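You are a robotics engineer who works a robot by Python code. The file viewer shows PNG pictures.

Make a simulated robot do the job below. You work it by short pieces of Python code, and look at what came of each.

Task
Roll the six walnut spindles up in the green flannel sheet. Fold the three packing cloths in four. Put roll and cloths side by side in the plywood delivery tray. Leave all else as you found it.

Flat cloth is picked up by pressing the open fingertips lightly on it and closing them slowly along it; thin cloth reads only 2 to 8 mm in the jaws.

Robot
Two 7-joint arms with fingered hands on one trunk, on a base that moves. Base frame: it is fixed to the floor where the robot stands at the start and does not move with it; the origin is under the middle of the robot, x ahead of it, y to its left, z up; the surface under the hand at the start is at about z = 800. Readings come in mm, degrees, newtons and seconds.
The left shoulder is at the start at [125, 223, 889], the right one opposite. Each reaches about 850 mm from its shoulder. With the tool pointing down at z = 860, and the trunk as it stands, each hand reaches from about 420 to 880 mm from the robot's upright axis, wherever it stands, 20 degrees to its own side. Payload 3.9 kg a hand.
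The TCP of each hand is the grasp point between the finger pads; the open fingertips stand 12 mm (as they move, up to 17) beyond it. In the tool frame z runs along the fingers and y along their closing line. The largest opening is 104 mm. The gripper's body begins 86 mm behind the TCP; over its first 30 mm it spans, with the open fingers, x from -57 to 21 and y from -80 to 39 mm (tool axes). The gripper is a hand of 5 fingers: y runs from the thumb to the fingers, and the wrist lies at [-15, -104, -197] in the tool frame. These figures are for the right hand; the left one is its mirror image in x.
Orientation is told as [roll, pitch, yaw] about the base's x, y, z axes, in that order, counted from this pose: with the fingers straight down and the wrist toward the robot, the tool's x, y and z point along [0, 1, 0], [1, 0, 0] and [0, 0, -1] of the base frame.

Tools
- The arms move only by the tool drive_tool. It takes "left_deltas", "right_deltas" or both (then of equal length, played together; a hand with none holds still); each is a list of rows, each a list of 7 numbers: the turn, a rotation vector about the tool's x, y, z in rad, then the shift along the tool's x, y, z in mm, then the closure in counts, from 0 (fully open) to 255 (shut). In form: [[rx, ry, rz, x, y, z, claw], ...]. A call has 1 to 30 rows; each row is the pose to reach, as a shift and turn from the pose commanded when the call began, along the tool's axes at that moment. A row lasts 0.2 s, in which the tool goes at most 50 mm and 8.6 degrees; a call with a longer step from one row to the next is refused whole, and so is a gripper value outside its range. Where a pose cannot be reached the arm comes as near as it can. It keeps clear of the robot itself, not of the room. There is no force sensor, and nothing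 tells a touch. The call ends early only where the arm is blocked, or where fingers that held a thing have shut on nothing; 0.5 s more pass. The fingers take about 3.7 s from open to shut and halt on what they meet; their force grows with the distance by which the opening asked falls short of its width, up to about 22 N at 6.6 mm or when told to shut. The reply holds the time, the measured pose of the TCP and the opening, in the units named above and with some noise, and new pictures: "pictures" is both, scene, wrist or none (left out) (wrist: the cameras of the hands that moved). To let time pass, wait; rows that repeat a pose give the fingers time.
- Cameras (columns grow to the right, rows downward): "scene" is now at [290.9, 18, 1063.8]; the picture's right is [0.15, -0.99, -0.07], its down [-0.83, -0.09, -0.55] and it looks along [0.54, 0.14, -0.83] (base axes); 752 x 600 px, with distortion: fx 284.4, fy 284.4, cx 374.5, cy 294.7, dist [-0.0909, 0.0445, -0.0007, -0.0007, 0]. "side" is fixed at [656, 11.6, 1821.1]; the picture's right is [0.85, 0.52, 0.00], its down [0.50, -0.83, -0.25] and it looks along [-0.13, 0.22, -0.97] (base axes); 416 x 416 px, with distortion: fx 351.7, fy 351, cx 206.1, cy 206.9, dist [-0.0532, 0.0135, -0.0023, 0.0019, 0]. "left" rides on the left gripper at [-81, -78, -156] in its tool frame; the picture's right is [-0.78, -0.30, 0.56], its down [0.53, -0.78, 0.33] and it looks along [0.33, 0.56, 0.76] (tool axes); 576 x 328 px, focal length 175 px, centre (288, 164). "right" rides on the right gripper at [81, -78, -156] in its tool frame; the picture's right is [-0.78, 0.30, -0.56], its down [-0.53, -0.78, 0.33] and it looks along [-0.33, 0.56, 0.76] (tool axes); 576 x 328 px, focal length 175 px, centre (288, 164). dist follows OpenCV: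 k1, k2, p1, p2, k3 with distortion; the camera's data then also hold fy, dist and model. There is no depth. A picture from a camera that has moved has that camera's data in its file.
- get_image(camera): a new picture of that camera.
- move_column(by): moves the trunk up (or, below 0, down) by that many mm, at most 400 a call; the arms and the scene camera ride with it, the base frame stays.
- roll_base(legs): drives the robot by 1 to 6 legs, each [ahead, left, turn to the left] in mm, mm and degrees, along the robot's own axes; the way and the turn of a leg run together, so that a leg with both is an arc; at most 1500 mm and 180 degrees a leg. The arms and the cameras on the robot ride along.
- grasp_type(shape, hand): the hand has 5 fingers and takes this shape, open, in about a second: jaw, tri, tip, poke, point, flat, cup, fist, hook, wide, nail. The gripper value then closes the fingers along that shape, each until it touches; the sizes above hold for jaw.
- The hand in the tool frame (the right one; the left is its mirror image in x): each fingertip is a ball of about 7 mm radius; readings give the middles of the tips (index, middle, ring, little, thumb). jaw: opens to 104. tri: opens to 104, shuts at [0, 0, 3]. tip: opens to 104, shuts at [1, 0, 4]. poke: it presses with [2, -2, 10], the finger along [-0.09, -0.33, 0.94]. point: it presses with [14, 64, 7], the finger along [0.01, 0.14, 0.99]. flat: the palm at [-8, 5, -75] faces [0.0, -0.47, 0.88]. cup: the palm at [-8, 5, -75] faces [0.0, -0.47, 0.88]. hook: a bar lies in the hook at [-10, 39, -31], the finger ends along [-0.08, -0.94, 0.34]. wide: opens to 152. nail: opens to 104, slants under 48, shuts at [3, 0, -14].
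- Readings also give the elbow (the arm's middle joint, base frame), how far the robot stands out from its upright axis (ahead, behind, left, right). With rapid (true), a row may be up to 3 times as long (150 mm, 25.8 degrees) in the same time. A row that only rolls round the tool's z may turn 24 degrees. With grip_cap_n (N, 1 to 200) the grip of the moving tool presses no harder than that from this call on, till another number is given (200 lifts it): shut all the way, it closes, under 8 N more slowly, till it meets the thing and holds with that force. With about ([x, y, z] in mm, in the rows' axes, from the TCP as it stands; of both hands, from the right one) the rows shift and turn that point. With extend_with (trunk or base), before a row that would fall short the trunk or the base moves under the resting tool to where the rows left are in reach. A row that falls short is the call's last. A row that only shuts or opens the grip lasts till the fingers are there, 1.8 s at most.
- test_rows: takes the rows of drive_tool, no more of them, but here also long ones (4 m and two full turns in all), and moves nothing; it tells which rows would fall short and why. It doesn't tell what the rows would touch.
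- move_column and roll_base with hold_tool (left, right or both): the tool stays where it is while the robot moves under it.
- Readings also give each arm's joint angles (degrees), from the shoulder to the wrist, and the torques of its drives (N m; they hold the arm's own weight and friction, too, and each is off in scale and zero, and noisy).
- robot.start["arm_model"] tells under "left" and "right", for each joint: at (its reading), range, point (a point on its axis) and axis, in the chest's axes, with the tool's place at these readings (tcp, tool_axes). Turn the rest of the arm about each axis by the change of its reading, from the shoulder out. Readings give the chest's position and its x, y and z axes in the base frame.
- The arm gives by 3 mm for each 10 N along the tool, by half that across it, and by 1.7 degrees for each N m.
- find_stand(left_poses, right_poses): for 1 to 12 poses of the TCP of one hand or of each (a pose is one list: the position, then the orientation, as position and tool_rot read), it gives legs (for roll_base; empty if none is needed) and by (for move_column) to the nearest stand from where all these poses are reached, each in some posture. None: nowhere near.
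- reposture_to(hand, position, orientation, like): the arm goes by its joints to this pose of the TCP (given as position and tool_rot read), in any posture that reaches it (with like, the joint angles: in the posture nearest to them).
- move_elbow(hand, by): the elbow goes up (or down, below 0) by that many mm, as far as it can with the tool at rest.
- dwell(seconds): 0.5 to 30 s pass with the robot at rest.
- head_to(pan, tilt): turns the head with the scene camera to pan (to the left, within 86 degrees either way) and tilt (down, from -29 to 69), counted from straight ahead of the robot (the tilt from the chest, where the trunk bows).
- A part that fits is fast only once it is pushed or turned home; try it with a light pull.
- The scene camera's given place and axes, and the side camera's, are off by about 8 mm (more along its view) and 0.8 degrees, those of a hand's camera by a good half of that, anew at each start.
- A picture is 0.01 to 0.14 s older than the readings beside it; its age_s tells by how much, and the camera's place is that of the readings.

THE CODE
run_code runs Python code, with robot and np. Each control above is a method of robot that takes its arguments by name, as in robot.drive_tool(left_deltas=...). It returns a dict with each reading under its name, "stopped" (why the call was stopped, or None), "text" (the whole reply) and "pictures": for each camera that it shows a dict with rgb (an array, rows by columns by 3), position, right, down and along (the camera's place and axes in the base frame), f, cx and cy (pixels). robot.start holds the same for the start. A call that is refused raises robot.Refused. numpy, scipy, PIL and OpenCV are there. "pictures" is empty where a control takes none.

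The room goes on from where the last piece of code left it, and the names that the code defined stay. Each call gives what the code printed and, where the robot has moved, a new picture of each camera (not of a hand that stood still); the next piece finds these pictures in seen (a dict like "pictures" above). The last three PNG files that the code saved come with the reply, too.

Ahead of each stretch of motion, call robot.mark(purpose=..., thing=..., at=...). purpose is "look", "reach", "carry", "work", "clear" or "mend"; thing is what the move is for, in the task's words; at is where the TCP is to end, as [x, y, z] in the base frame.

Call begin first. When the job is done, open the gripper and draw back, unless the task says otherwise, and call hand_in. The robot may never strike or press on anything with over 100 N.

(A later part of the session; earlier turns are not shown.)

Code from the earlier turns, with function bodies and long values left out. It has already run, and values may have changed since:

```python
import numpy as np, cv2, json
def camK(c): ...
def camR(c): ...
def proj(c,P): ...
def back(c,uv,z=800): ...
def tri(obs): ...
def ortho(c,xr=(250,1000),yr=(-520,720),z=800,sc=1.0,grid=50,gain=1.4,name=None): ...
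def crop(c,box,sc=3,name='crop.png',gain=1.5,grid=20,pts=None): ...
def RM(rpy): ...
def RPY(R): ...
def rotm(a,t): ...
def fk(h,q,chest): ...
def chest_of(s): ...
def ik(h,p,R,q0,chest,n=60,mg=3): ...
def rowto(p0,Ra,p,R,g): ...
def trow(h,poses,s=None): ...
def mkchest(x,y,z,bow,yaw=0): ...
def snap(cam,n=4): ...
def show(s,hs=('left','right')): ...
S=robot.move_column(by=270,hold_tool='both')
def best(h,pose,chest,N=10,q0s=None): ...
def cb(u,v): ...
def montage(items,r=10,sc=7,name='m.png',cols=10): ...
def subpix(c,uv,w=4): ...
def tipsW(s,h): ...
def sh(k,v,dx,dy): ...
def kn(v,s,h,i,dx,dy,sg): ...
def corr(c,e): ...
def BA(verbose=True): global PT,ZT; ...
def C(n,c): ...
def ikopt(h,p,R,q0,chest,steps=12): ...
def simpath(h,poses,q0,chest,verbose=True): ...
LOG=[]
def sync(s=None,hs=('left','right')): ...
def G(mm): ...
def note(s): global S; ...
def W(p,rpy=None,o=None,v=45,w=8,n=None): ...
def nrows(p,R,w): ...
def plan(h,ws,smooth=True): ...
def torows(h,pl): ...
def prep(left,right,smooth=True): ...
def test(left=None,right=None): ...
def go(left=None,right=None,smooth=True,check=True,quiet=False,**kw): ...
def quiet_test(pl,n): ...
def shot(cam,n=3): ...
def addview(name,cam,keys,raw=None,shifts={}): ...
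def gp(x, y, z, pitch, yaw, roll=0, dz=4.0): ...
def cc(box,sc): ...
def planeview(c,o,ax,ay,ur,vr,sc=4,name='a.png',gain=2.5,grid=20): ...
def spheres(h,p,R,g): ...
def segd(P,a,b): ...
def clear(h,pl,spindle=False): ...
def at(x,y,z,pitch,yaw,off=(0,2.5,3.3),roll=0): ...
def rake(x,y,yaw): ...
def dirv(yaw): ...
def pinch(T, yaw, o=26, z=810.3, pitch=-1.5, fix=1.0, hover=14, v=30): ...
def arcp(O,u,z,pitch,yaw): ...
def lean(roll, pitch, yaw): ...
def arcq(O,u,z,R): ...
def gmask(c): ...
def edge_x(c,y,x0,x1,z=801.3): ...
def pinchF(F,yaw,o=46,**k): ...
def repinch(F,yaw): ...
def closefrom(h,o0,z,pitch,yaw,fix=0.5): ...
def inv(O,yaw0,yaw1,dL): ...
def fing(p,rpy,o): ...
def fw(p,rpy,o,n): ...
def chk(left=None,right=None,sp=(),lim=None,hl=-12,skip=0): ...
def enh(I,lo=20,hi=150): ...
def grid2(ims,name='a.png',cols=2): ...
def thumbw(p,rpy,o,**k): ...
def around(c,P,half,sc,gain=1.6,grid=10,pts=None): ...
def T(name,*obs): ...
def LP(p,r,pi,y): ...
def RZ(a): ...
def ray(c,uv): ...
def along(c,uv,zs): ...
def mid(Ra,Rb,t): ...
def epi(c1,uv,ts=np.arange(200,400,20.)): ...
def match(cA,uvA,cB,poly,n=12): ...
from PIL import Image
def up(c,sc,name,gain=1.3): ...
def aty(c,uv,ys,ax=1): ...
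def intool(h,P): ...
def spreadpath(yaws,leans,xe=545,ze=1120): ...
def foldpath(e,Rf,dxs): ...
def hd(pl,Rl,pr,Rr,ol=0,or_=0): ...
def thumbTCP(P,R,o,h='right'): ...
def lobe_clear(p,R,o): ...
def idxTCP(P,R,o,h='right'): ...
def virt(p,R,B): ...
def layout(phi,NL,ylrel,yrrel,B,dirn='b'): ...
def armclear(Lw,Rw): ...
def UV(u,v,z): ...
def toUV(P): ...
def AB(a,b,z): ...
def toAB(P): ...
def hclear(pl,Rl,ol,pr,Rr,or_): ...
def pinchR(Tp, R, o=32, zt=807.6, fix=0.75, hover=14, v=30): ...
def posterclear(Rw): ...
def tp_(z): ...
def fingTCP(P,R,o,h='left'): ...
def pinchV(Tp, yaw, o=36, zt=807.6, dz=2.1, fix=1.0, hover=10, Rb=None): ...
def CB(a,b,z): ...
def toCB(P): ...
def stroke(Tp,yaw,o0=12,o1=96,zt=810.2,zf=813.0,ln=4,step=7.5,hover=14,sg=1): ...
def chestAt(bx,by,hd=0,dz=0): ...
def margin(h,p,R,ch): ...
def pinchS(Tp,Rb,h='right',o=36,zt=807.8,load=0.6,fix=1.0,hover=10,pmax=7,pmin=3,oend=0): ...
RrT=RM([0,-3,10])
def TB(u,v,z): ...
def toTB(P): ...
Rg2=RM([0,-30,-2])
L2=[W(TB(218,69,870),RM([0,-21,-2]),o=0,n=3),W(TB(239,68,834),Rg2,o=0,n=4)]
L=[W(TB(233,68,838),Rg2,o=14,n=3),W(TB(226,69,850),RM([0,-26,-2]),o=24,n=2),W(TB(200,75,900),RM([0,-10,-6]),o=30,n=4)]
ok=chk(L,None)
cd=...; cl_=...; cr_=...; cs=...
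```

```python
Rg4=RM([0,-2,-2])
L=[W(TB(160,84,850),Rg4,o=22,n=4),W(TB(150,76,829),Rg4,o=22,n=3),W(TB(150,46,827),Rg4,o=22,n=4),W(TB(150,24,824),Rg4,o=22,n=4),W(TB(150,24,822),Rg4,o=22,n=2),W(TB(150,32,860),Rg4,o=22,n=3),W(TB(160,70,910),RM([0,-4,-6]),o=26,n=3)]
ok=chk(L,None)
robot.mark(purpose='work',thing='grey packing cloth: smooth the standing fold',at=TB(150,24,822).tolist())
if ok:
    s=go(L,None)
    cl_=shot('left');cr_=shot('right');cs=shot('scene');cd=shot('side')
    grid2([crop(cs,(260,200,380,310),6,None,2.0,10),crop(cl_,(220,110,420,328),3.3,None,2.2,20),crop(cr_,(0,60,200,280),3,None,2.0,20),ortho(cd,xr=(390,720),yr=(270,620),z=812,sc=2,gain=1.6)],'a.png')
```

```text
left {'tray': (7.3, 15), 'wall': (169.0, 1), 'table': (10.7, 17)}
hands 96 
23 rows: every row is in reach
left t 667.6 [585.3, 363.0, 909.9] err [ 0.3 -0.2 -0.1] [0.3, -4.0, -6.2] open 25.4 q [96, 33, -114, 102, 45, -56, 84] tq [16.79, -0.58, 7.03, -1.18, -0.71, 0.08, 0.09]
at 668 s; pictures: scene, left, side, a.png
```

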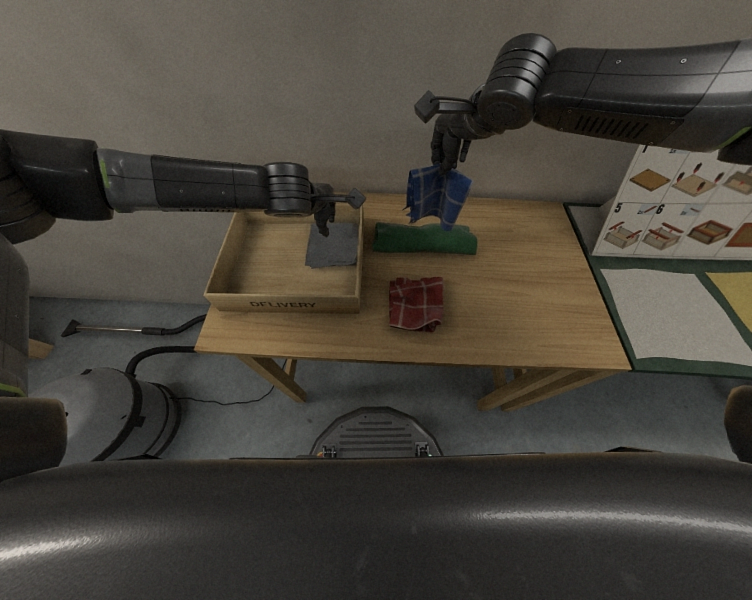

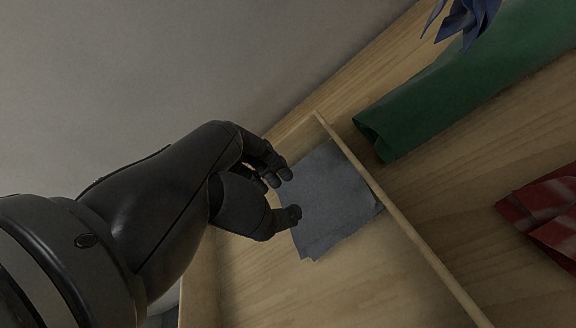

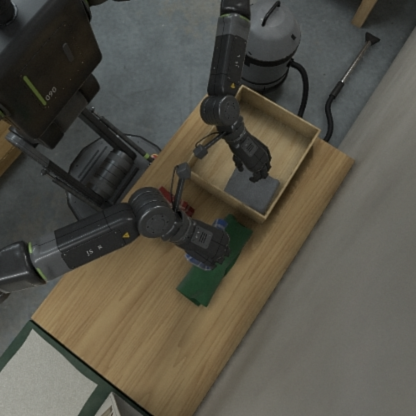

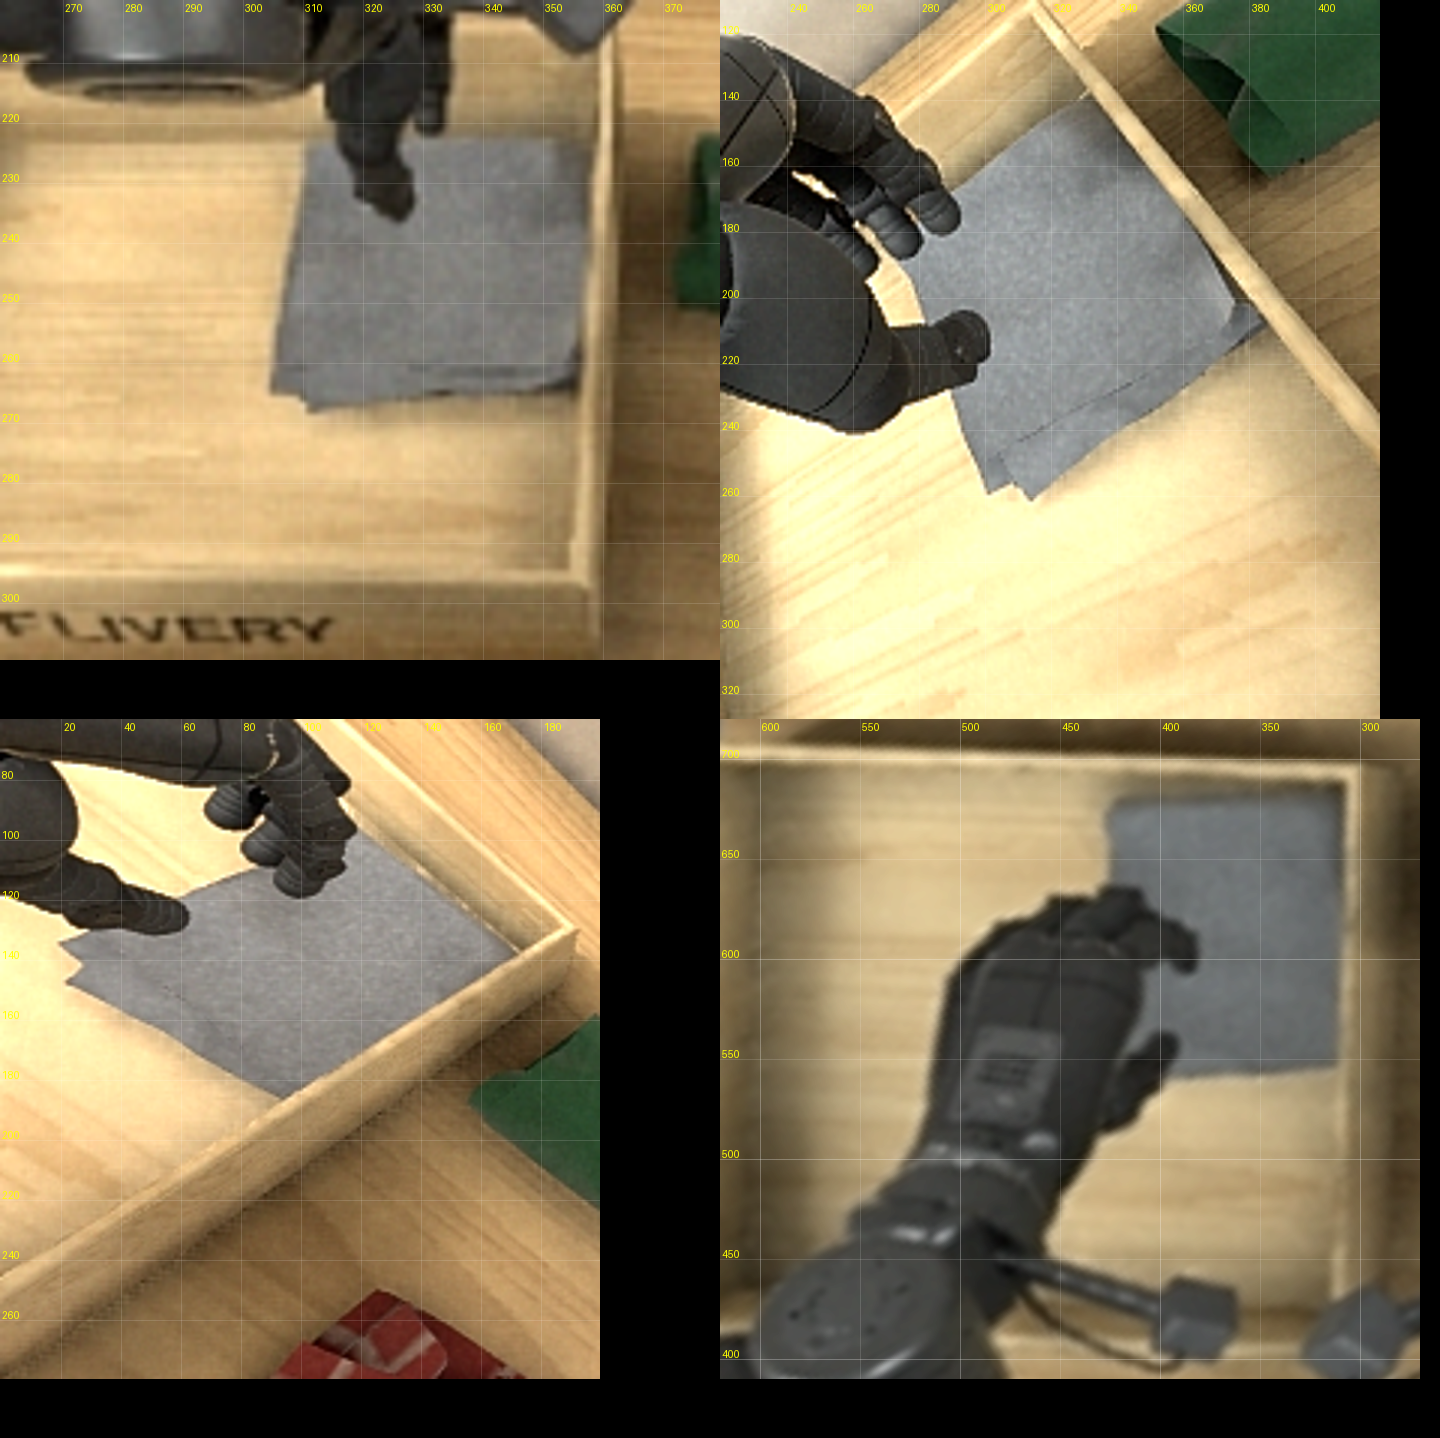

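```python
Rg5=RM([0,-1.5,-2])
L=[W(TB(170,76,845),Rg5,o=34,n=4),W(TB(170,76,820),Rg5,o=34,n=6)]
robot.mark(purpose='work',thing='grey packing cloth: slide it into the corner',at=TB(183,76,820).tolist())
s=go(L,None);print(toTB(tipsW(S,'left')))
s=go([W(TB(183,76,820),RZ(-3)@Rg5,o=34,n=5)],None);print(toTB(tipsW(S,'left')))
cl_=shot('left');cs=shot('scene');cd=shot('side')
grid2([crop(cs,(260,200,380,310),6,None,2.0,10),ortho(cd,xr=(390,720),yr=(270,620),z=812,sc=2,gain=1.6)],'a.png')
```

```text
left t 670.4 [595.5, 368.3, 822.5] err [ 0.3 -0.6  2.5] [-0.1, -1.6, -2.2] open 33.3 q [86, 29, -116, 91, 39, -52, 88] tq [14.98, -0.15, 5.04, -0.95, -0.36, 0.11, -0.05]
[[194.4  69.1 819. ]
 [194.2  86.3 819.6]
 [195.2 103.7 821.5]
 [195.7 118.  835.3]
 [145.8  76.2 819.1]]
left t 672.1 [607.4, 367.0, 822.5] err [-0.8 -1.5  2.5] [-0.3, -1.2, -5.2] open 33.8 q [86, 28, -116, 88, 42, -48, 83] tq [16.46, 0.84, 5.17, -1.02, -0.58, 0.12, -0.02]
[[205.9  66.9 818.8]
 [206.7  84.  819.4]
 [208.6 101.4 821.3]
 [209.9 115.7 835. ]
 [157.8  75.3 818.5]]
at 672 s; pictures: scene, left, side, a.png
```

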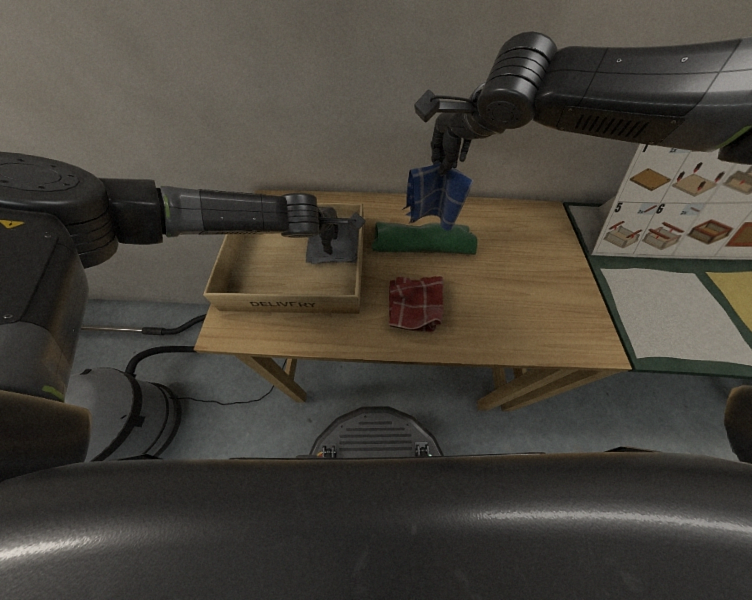

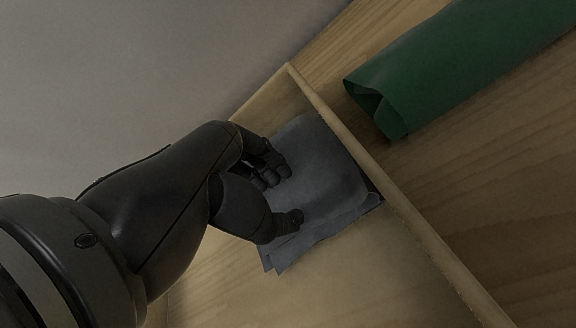

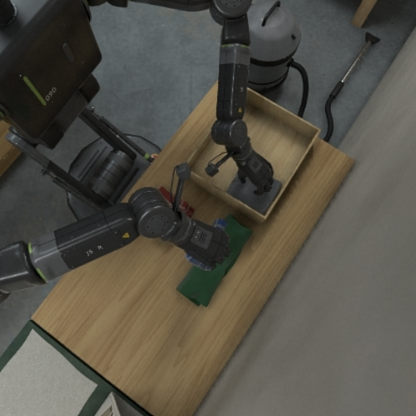

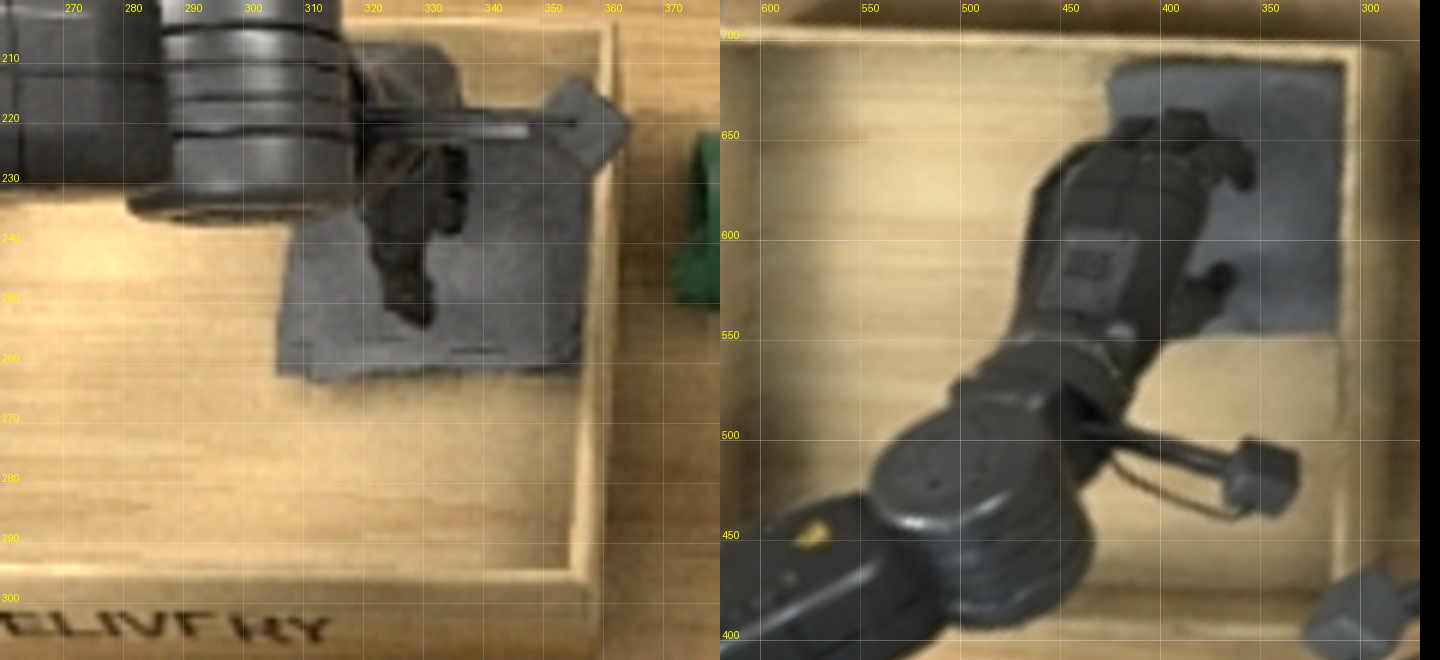

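```python
ZF=807.7
RlW=RM([0,-5,-25])
L=[W(TB(183,78,850),RZ(-3)@Rg5,o=36,n=3),W(TB(160,190,950),RM([0,-3,-12]),o=50,n=5),W([540,690,1000],RlW,o=70,n=7),W(None,RlW,o=80,n=6)]
R_=[W(None,RrT,o=0,n=5),W([570,230,1035],RM([0,-8,35]),o=0,n=5),W([525,400,1030],RM([0,-16,68]),o=0,n=6),W(TB(88,235,1000),RM([0,-24,86]),o=0,n=5)]
R2=[W(TB(80,238,956),RM([0,-24,88]),o=0,n=3),W(TB(74,205,938),RM([0,-20,88]),o=0,n=3),W(TB(70,150,922),RM([0,-14,88]),o=0,n=4),W(TB(67,100,892),RM([0,-4,88]),o=0,n=4)]
R3=[W(TB(66,62,862),RM([0,7,88]),o=0,n=4),W(TB(66,34,833),RM([0,16,88]),o=0,n=4)]
ok=chk(L+[W(None,RlW,o=80,n=22)],R_+R2+R3);print(armclear(L+[W(None,RlW,o=80,n=22)],R_+R2+R3))
```

```text
left {'tray': (28.5, 2), 'wall': (173.8, 3), 'table': (13.7, 1)}
right {'tray': (10.5, 43), 'wall': (162.7, 1), 'table': (19.4, 43)}
hands 105 
43 rows: every row is in reach
([188, 182, 176, 185, 198, 204, 214, 228, 250, 273, 288, 304, 319, 326, 332, 305, 283, 262, 242, 222, 203, 208, 213, 219, 229, 239, 249, 261, 272, 284, 296, 303, 308, 312, 317, 317, 318, 318, 319, 319, 318, 318, 318], {'left': [68, 79, -65, 92, 97, -52, -17], 'right': [74, 6, -91, 73, 82, -63, -23]})
at 672 s; pictures: scene, side
```

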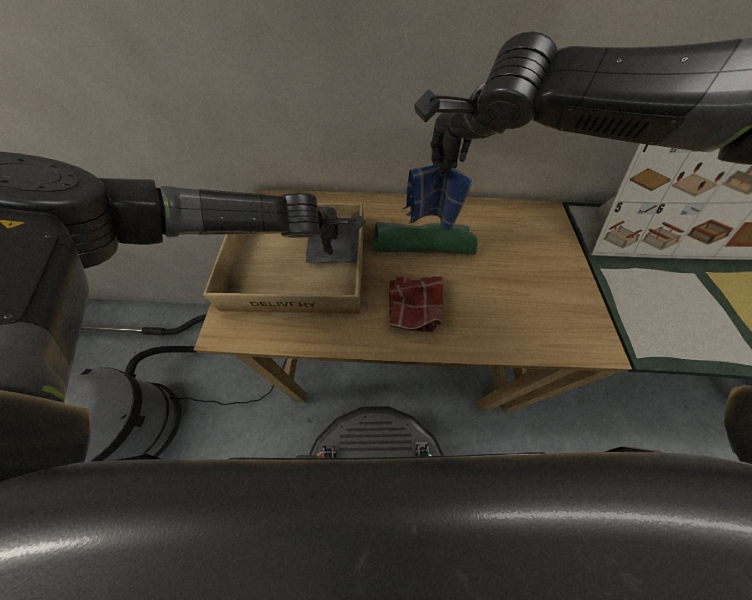

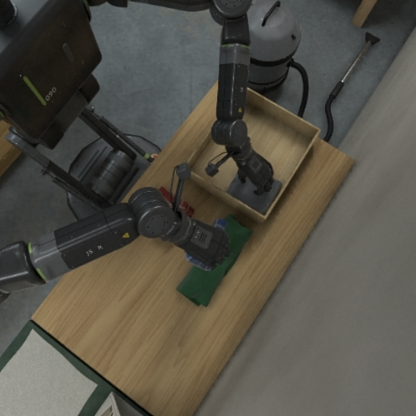

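```python
L=[W(TB(183,78,850),RZ(-3)@Rg5,o=36,n=3),W(TB(160,190,950),RM([0,-3,-12]),o=50,n=5),W([550,660,990],RlW,o=80,n=7),W(None,RlW,o=100,n=6)]
ok=chk(L+[W(None,RlW,o=100,n=14)],R_+R2)
robot.mark(purpose='carry',thing='blue packing cloth into the delivery tray',at=TB(66,34,833).tolist())
if ok:
    s=go(L+[W(None,RlW,o=100,n=14)],R_+R2)
    cl_=shot('left');cr_=shot('right');cs=shot('scene');cd=shot('side')
    grid2([crop(cs,(230,200,380,310),4.8,None,2.0,10),around(cl_,TB(66,150,840),80,4.4,2.2,20),crop(cr_,(160,100,380,328),3,None,2.2,20),ortho(cd,xr=(390,720),yr=(270,620),z=812,sc=2,gain=1.6)],'a.png')
```

```text
left {'tray': (28.5, 2), 'wall': (173.8, 3), 'table': (13.7, 1)}
right {'tray': (54.6, 35), 'wall': (162.7, 1), 'table': (80.8, 35)}
hands 79 
35 rows: every row is in reach
left t 681.1 [550.8, 660.0, 990.1] err [0.8 0.  0.1] [-0.1, -5.0, -24.8] open 96.8 q [115, 76, -121, 95, 102, -40, -11] tq [11.65, -4.28, 7.72, -1.18, 0.09, 0.93, 0.0]
right t 681.1 [493.3, 394.8, 892.4] err [ 0.4 -1.2  0.4] [0.0, -3.9, 88.0] open 8.6 q [81, 9, -96, 77, 100, -42, -28] tq [26.01, -0.88, 6.31, 0.27, 0.2, 0.79, 0.01]
at 681 s; pictures: scene, right, left, side, a.png
```

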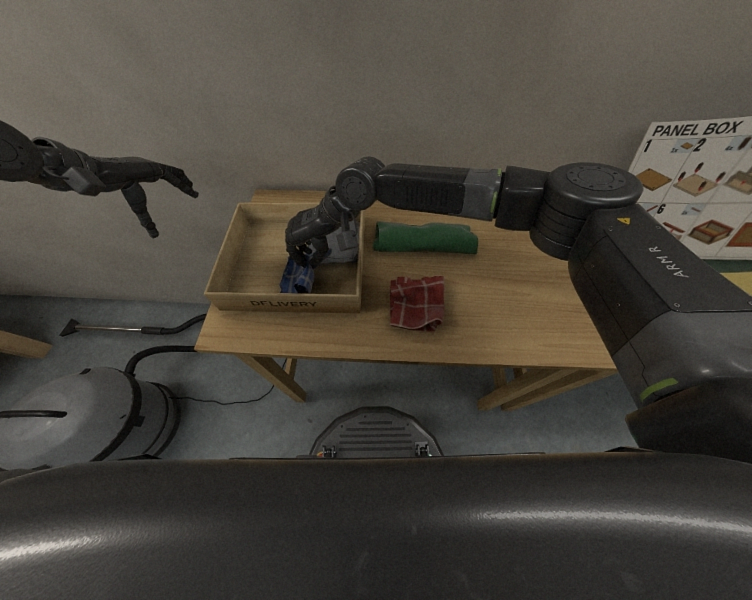

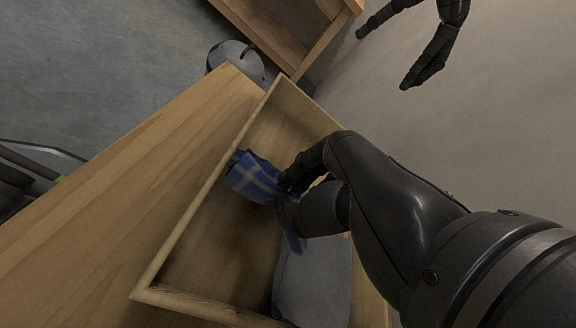

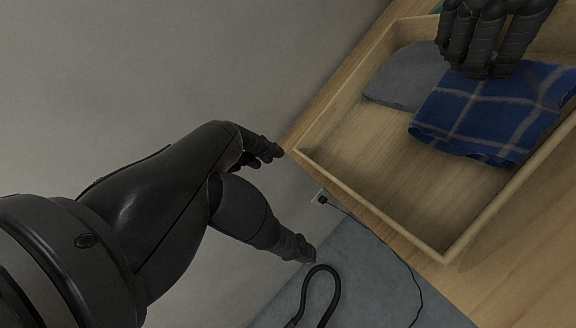

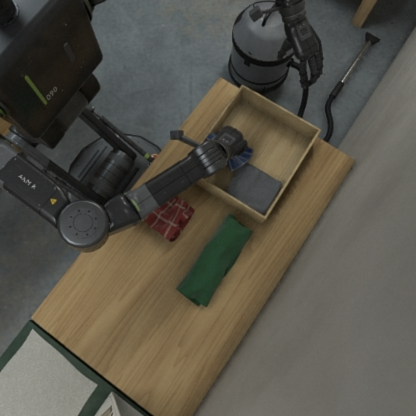

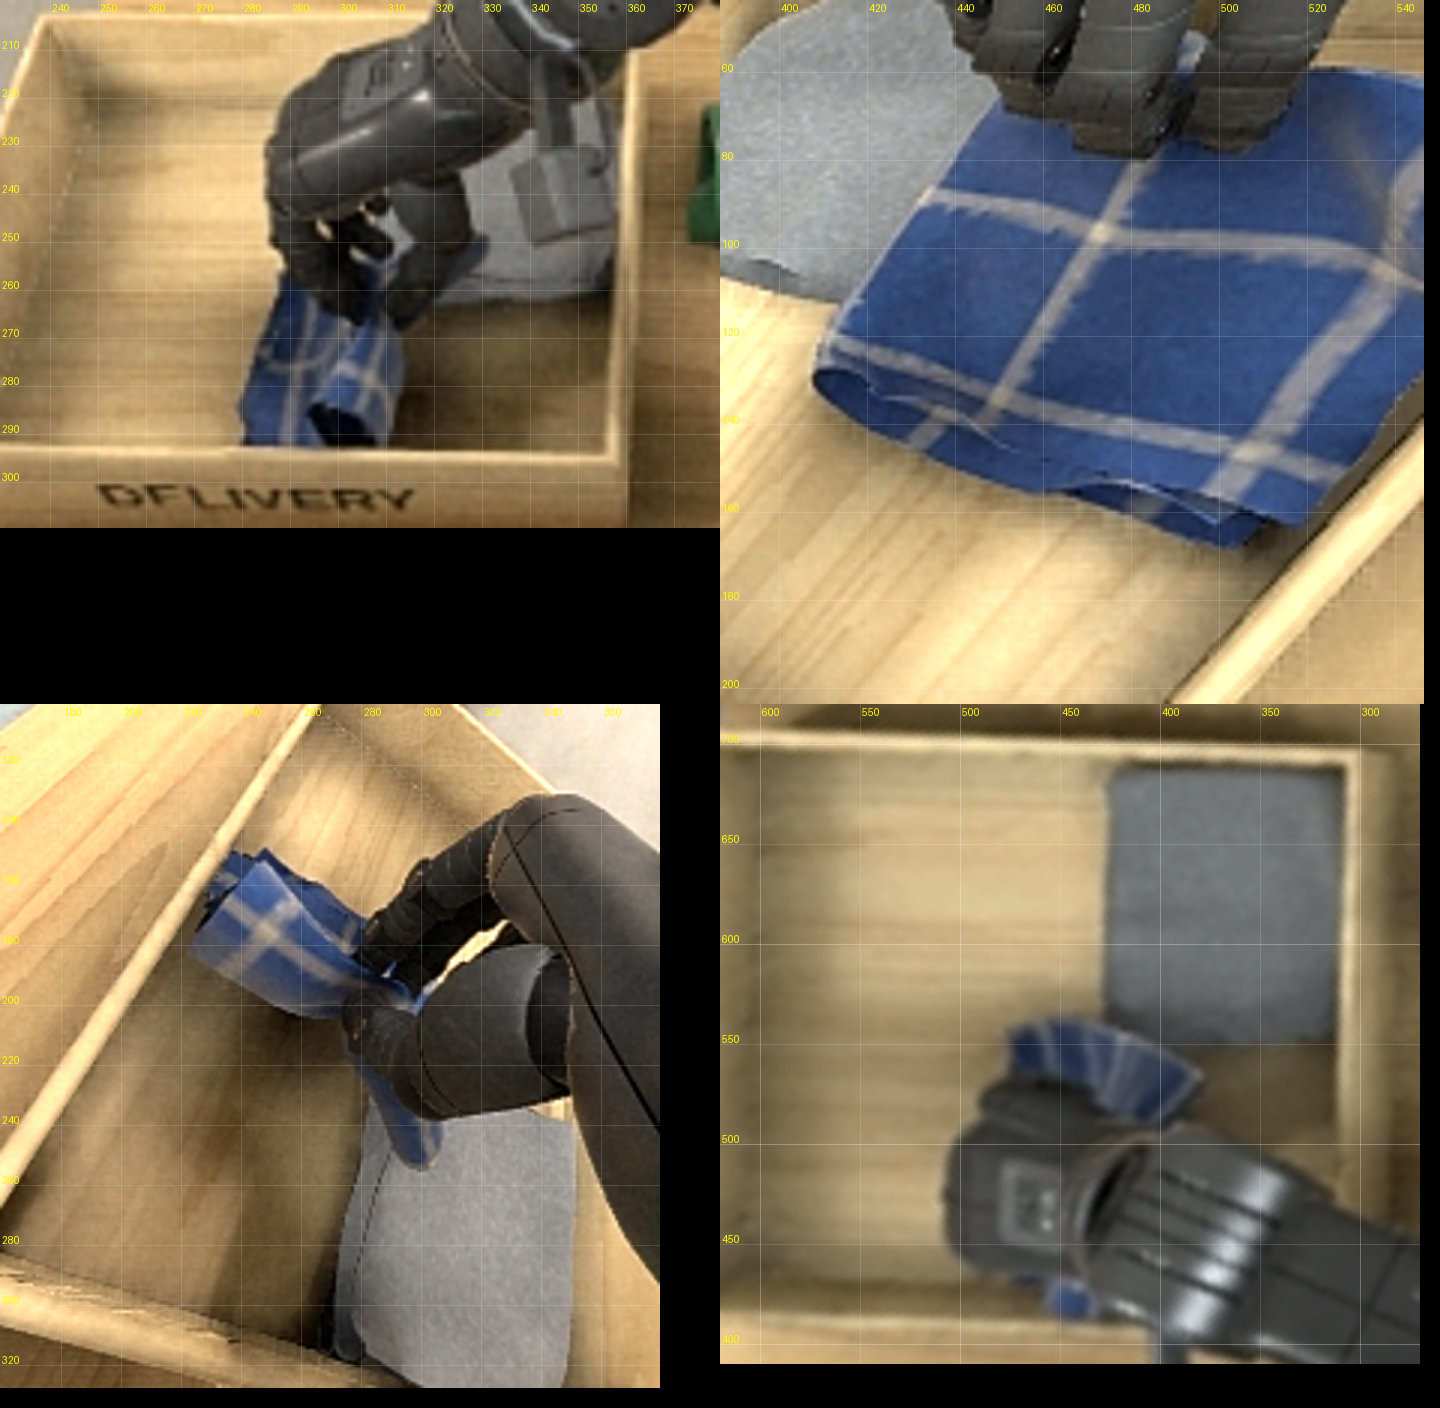

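```python
R3=[W(TB(63,62,866),RM([0,7,88]),o=0,n=4),W(TB(63,31,834),RM([0,17,88]),o=0,n=4)]
ok=chk(None,R3)
if ok:
    s=go(None,R3)
    cl_=shot('left');cr_=shot('right');cs=shot('scene');cd=shot('side')
    grid2([crop(cs,(230,200,380,310),4.8,None,2.0,10),around(cl_,TB(66,110,820),70,5,2.2,20),crop(cr_,(160,100,380,328),3,None,2.2,20),ortho(cd,xr=(390,720),yr=(270,620),z=812,sc=2,gain=1.6)],'a.png')
```

```text
right {'tray': (9.1, 8), 'wall': (270.9, 1), 'table': (20.3, 8)}
hands 209 
8 rows: every row is in reach
right t 683.5 [487.7, 326.3, 834.6] err [ 0.8 -0.8  0.6] [-0.1, 16.9, 87.9] open 8.6 q [84, 6, -106, 75, 95, -53, -21] tq [24.7, -1.07, 6.25, -0.55, 0.14, 0.45, -0.1]
at 684 s; pictures: scene, right, side, a.png
```

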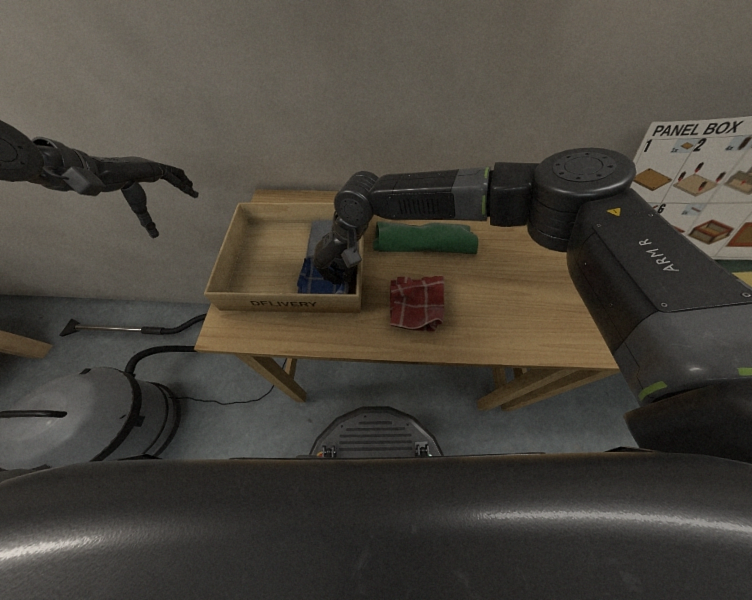

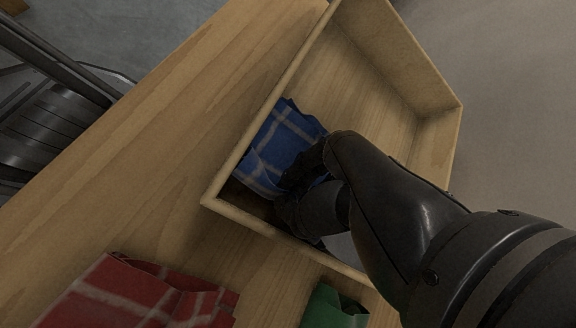

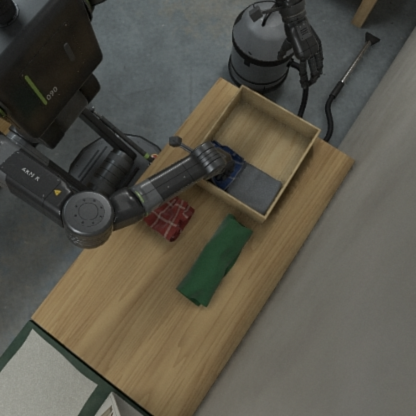

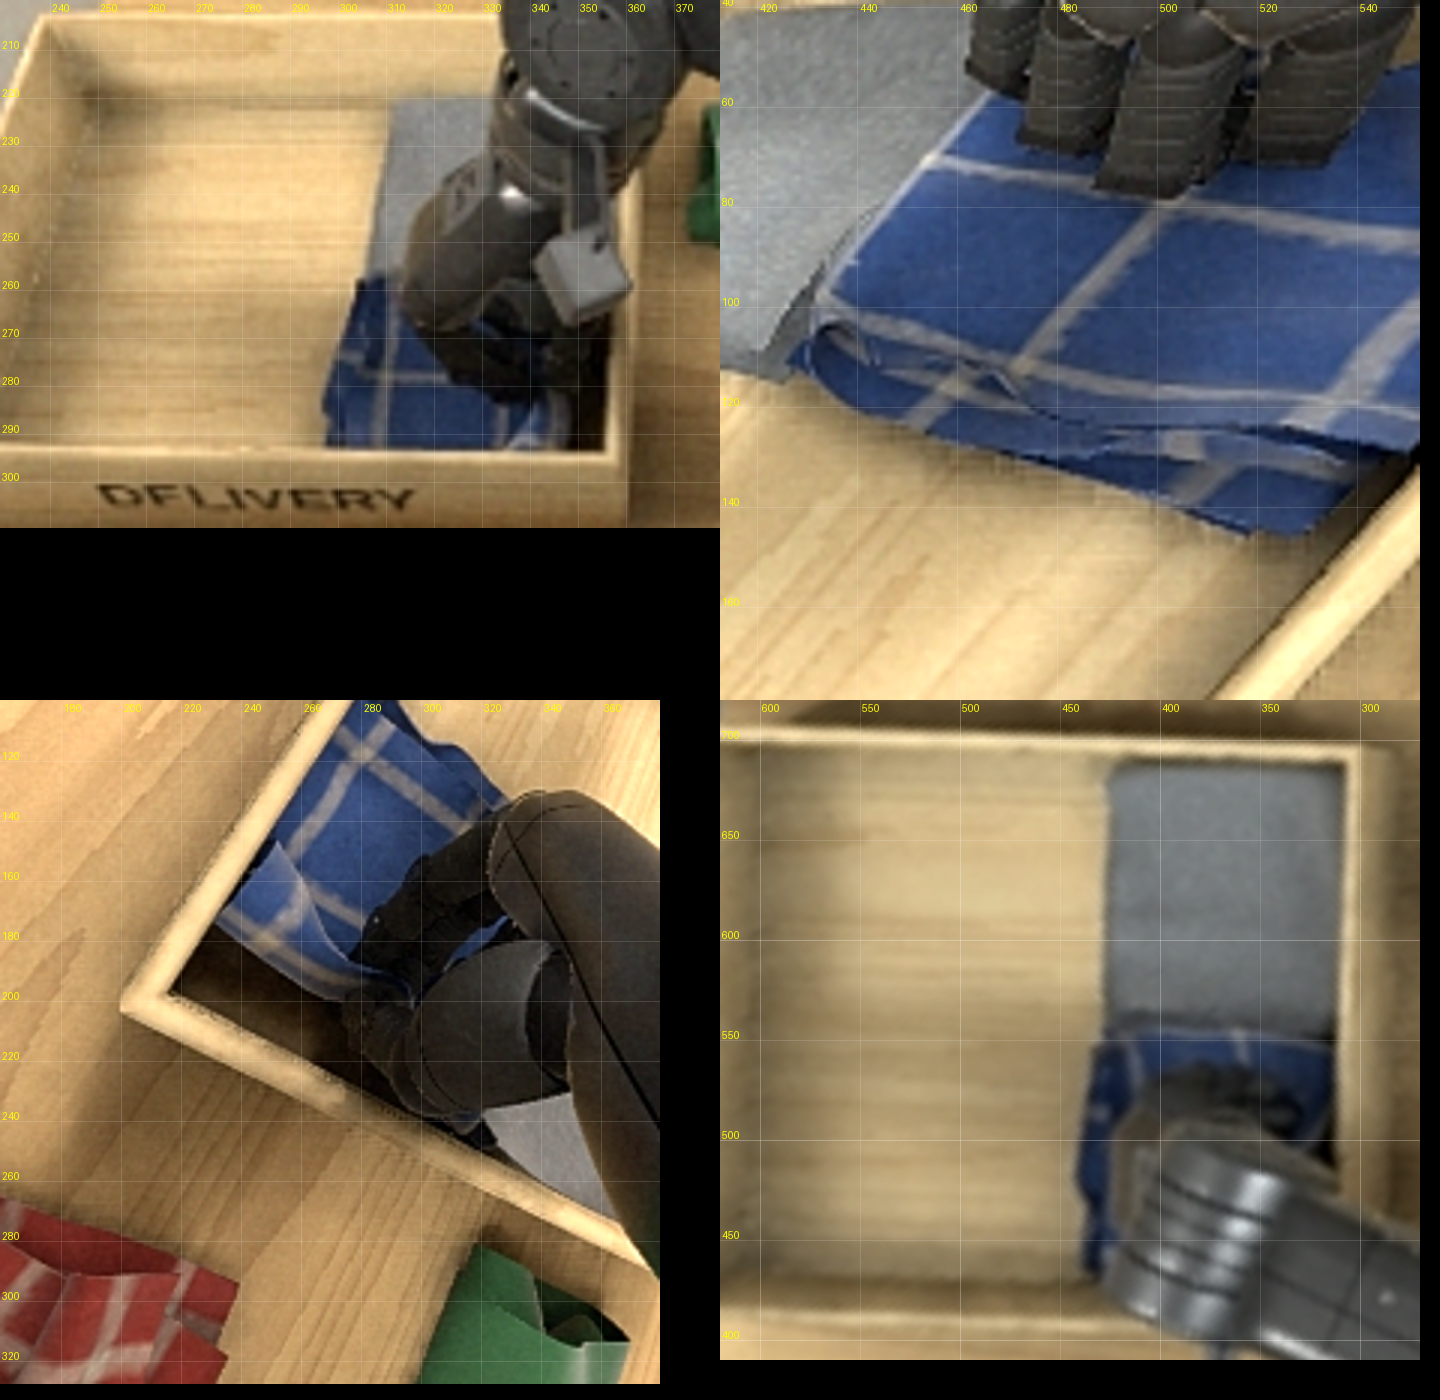

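```python
R_=[W(TB(63,35,837),RM([0,13,88]),o=20,n=3),W(TB(64,44,852),RM([0,7,88]),o=28,n=2),W(TB(66,66,880),RM([0,0,88]),o=32,n=3)]
ok=chk(None,R_)
robot.mark(purpose='clear',thing='blue packing cloth',at=R_[-1]['p'].tolist())
if ok:
    s=go(None,R_)
    cl_=shot('left');cr_=shot('right');cs=shot('scene');cd=shot('side')
    grid2([crop(cs,(230,200,380,310),4.8,None,2.0,10),around(cl_,TB(66,110,820),70,5,2.2,20),crop(cr_,(160,100,380,328),3,None,2.4,20),ortho(cd,xr=(390,720),yr=(270,620),z=812,sc=2,gain=1.6)],'a.png')
```

```text
right {'tray': (3.9, 4), 'wall': (270.7, 8), 'table': (20.0, 1)}
hands 231 
8 rows: every row is in reach
right t 685.6 [491.5, 361.6, 880.5] err [ 0.6 -0.4  0.5] [0.1, 0.1, 88.0] open 32.0 q [82, 12, -97, 80, 98, -45, -27] tq [25.1, -0.95, 7.08, 0.49, 0.18, 0.72, -0.09]
at 686 s; pictures: scene, right, side, a.png
```

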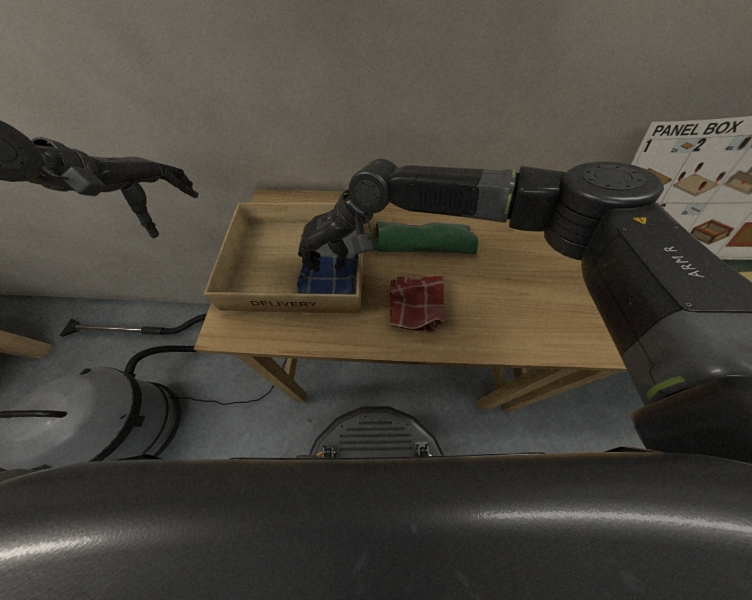

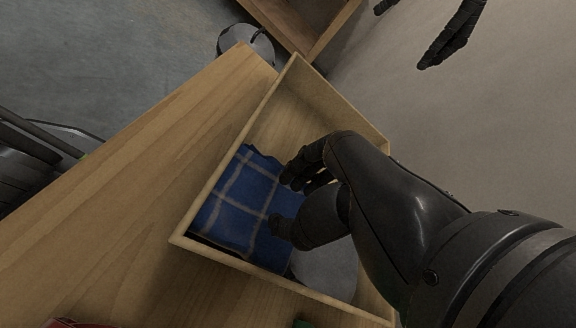

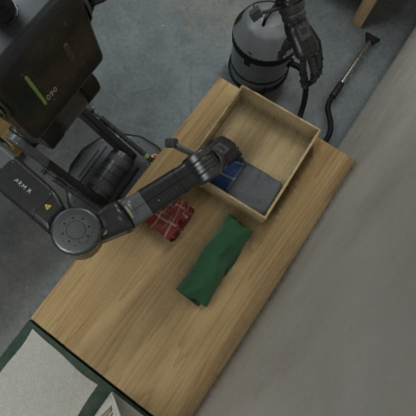

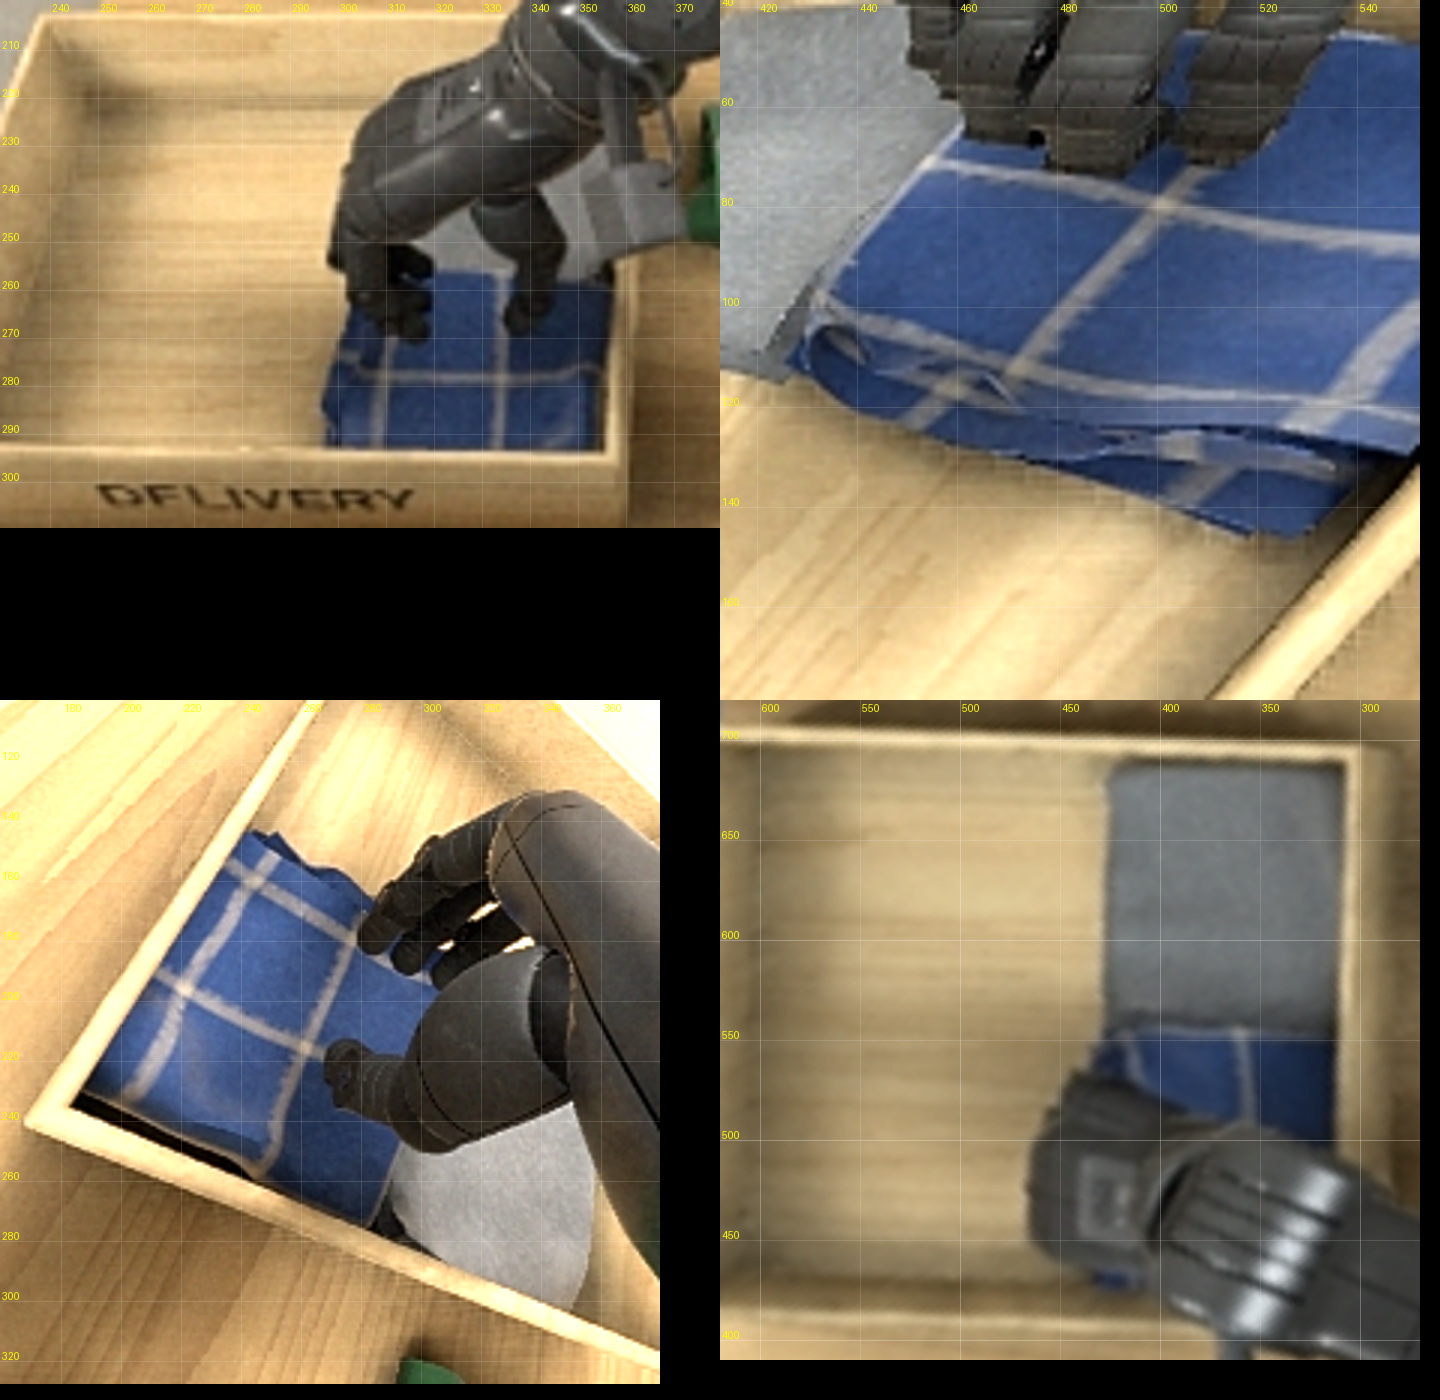

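```python
last=None
for r in LOG:
    for h in('left','right'):
        p=r[h+'_position']
        if 25<r[h+'_opening'] and r[h+'_shape'] in('jaw','wide') and 60<p[1]<190 and p[0]>480 and 150<r['t']<260 and p[2]<900:
            key=(round(r['t'],1),h)
            if key!=last:print(r['t'],h,r[h+'_shape'],p,r[h+'_tool_rot'],r[h+'_opening'],[t[1] for t in r[h+'_fingertips']])
            last=key
st=robot.start['pictures'];print(st.keys())
c0=st['side'];Image.fromarray(np.clip(c0['rgb']*1.4,0,255).astype(np.uint8)).resize((1248,1248),Image.LANCZOS).save('b.png')
grid2([ortho(cd,xr=(520,740),yr=(-60,320),z=820,sc=3,gain=1.8),ortho(cs,xr=(520,740),yr=(-60,320),z=820,sc=3,gain=2.0)],'a.png',cols=1)
```

```text
194.3 left jaw [489.5, 152.1, 892.8] [0.0, -3.2, -5.8] 96.3 [53.6, 55.2, 54.7, 53.8, -55.7]
195.9 left jaw [506.8, 142.9, 815.5] [0.0, -0.9, -4.1] 100.1 [59.1, 59.3, 60.0, 57.3, -59.6]
201.0 left jaw [505.6, 142.6, 818.2] [0.0, -0.6, -4.2] 63.5 [27.6, 26.2, 23.4, 24.3, -55.7]
206.9 left jaw [507.0, 143.3, 848.9] [0.0, -25.0, -4.1] 88.2 [51.4, 51.5, 51.6, 48.2, -52.0]
210.3 left jaw [501.0, 142.8, 867.7] [-0.2, -2.9, -4.1] 99.5 [52.3, 57.1, 58.3, 56.1, -57.3]
211.9 left jaw [493.6, 143.3, 814.6] [-0.2, -0.8, -3.1] 99.4 [52.3, 57.1, 58.3, 56.1, -57.3]
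215.3 left jaw [490.0, 143.0, 812.6] [0.0, -0.6, -3.1] 68.0 [44.4, 42.8, 42.5, 39.6, -37.9]
216.1 left jaw [490.2, 143.0, 812.7] [0.0, -0.6, -3.1] 67.3 [42.7, 42.8, 42.0, 38.4, -37.9]
219.7 left jaw [493.6, 136.9, 837.8] [-0.2, -0.5, -3.1] 66.8 [42.7, 43.3, 42.0, 37.7, -39.2]
233.6 left jaw [630.8, 122.2, 815.5] [0.0, -0.6, -3.1] 66.6 [42.7, 43.3, 42.0, 37.7, -37.6]
dict_keys(['scene', 'right', 'left', 'side'])
at 686 s; pictures: b.png, a.png
```

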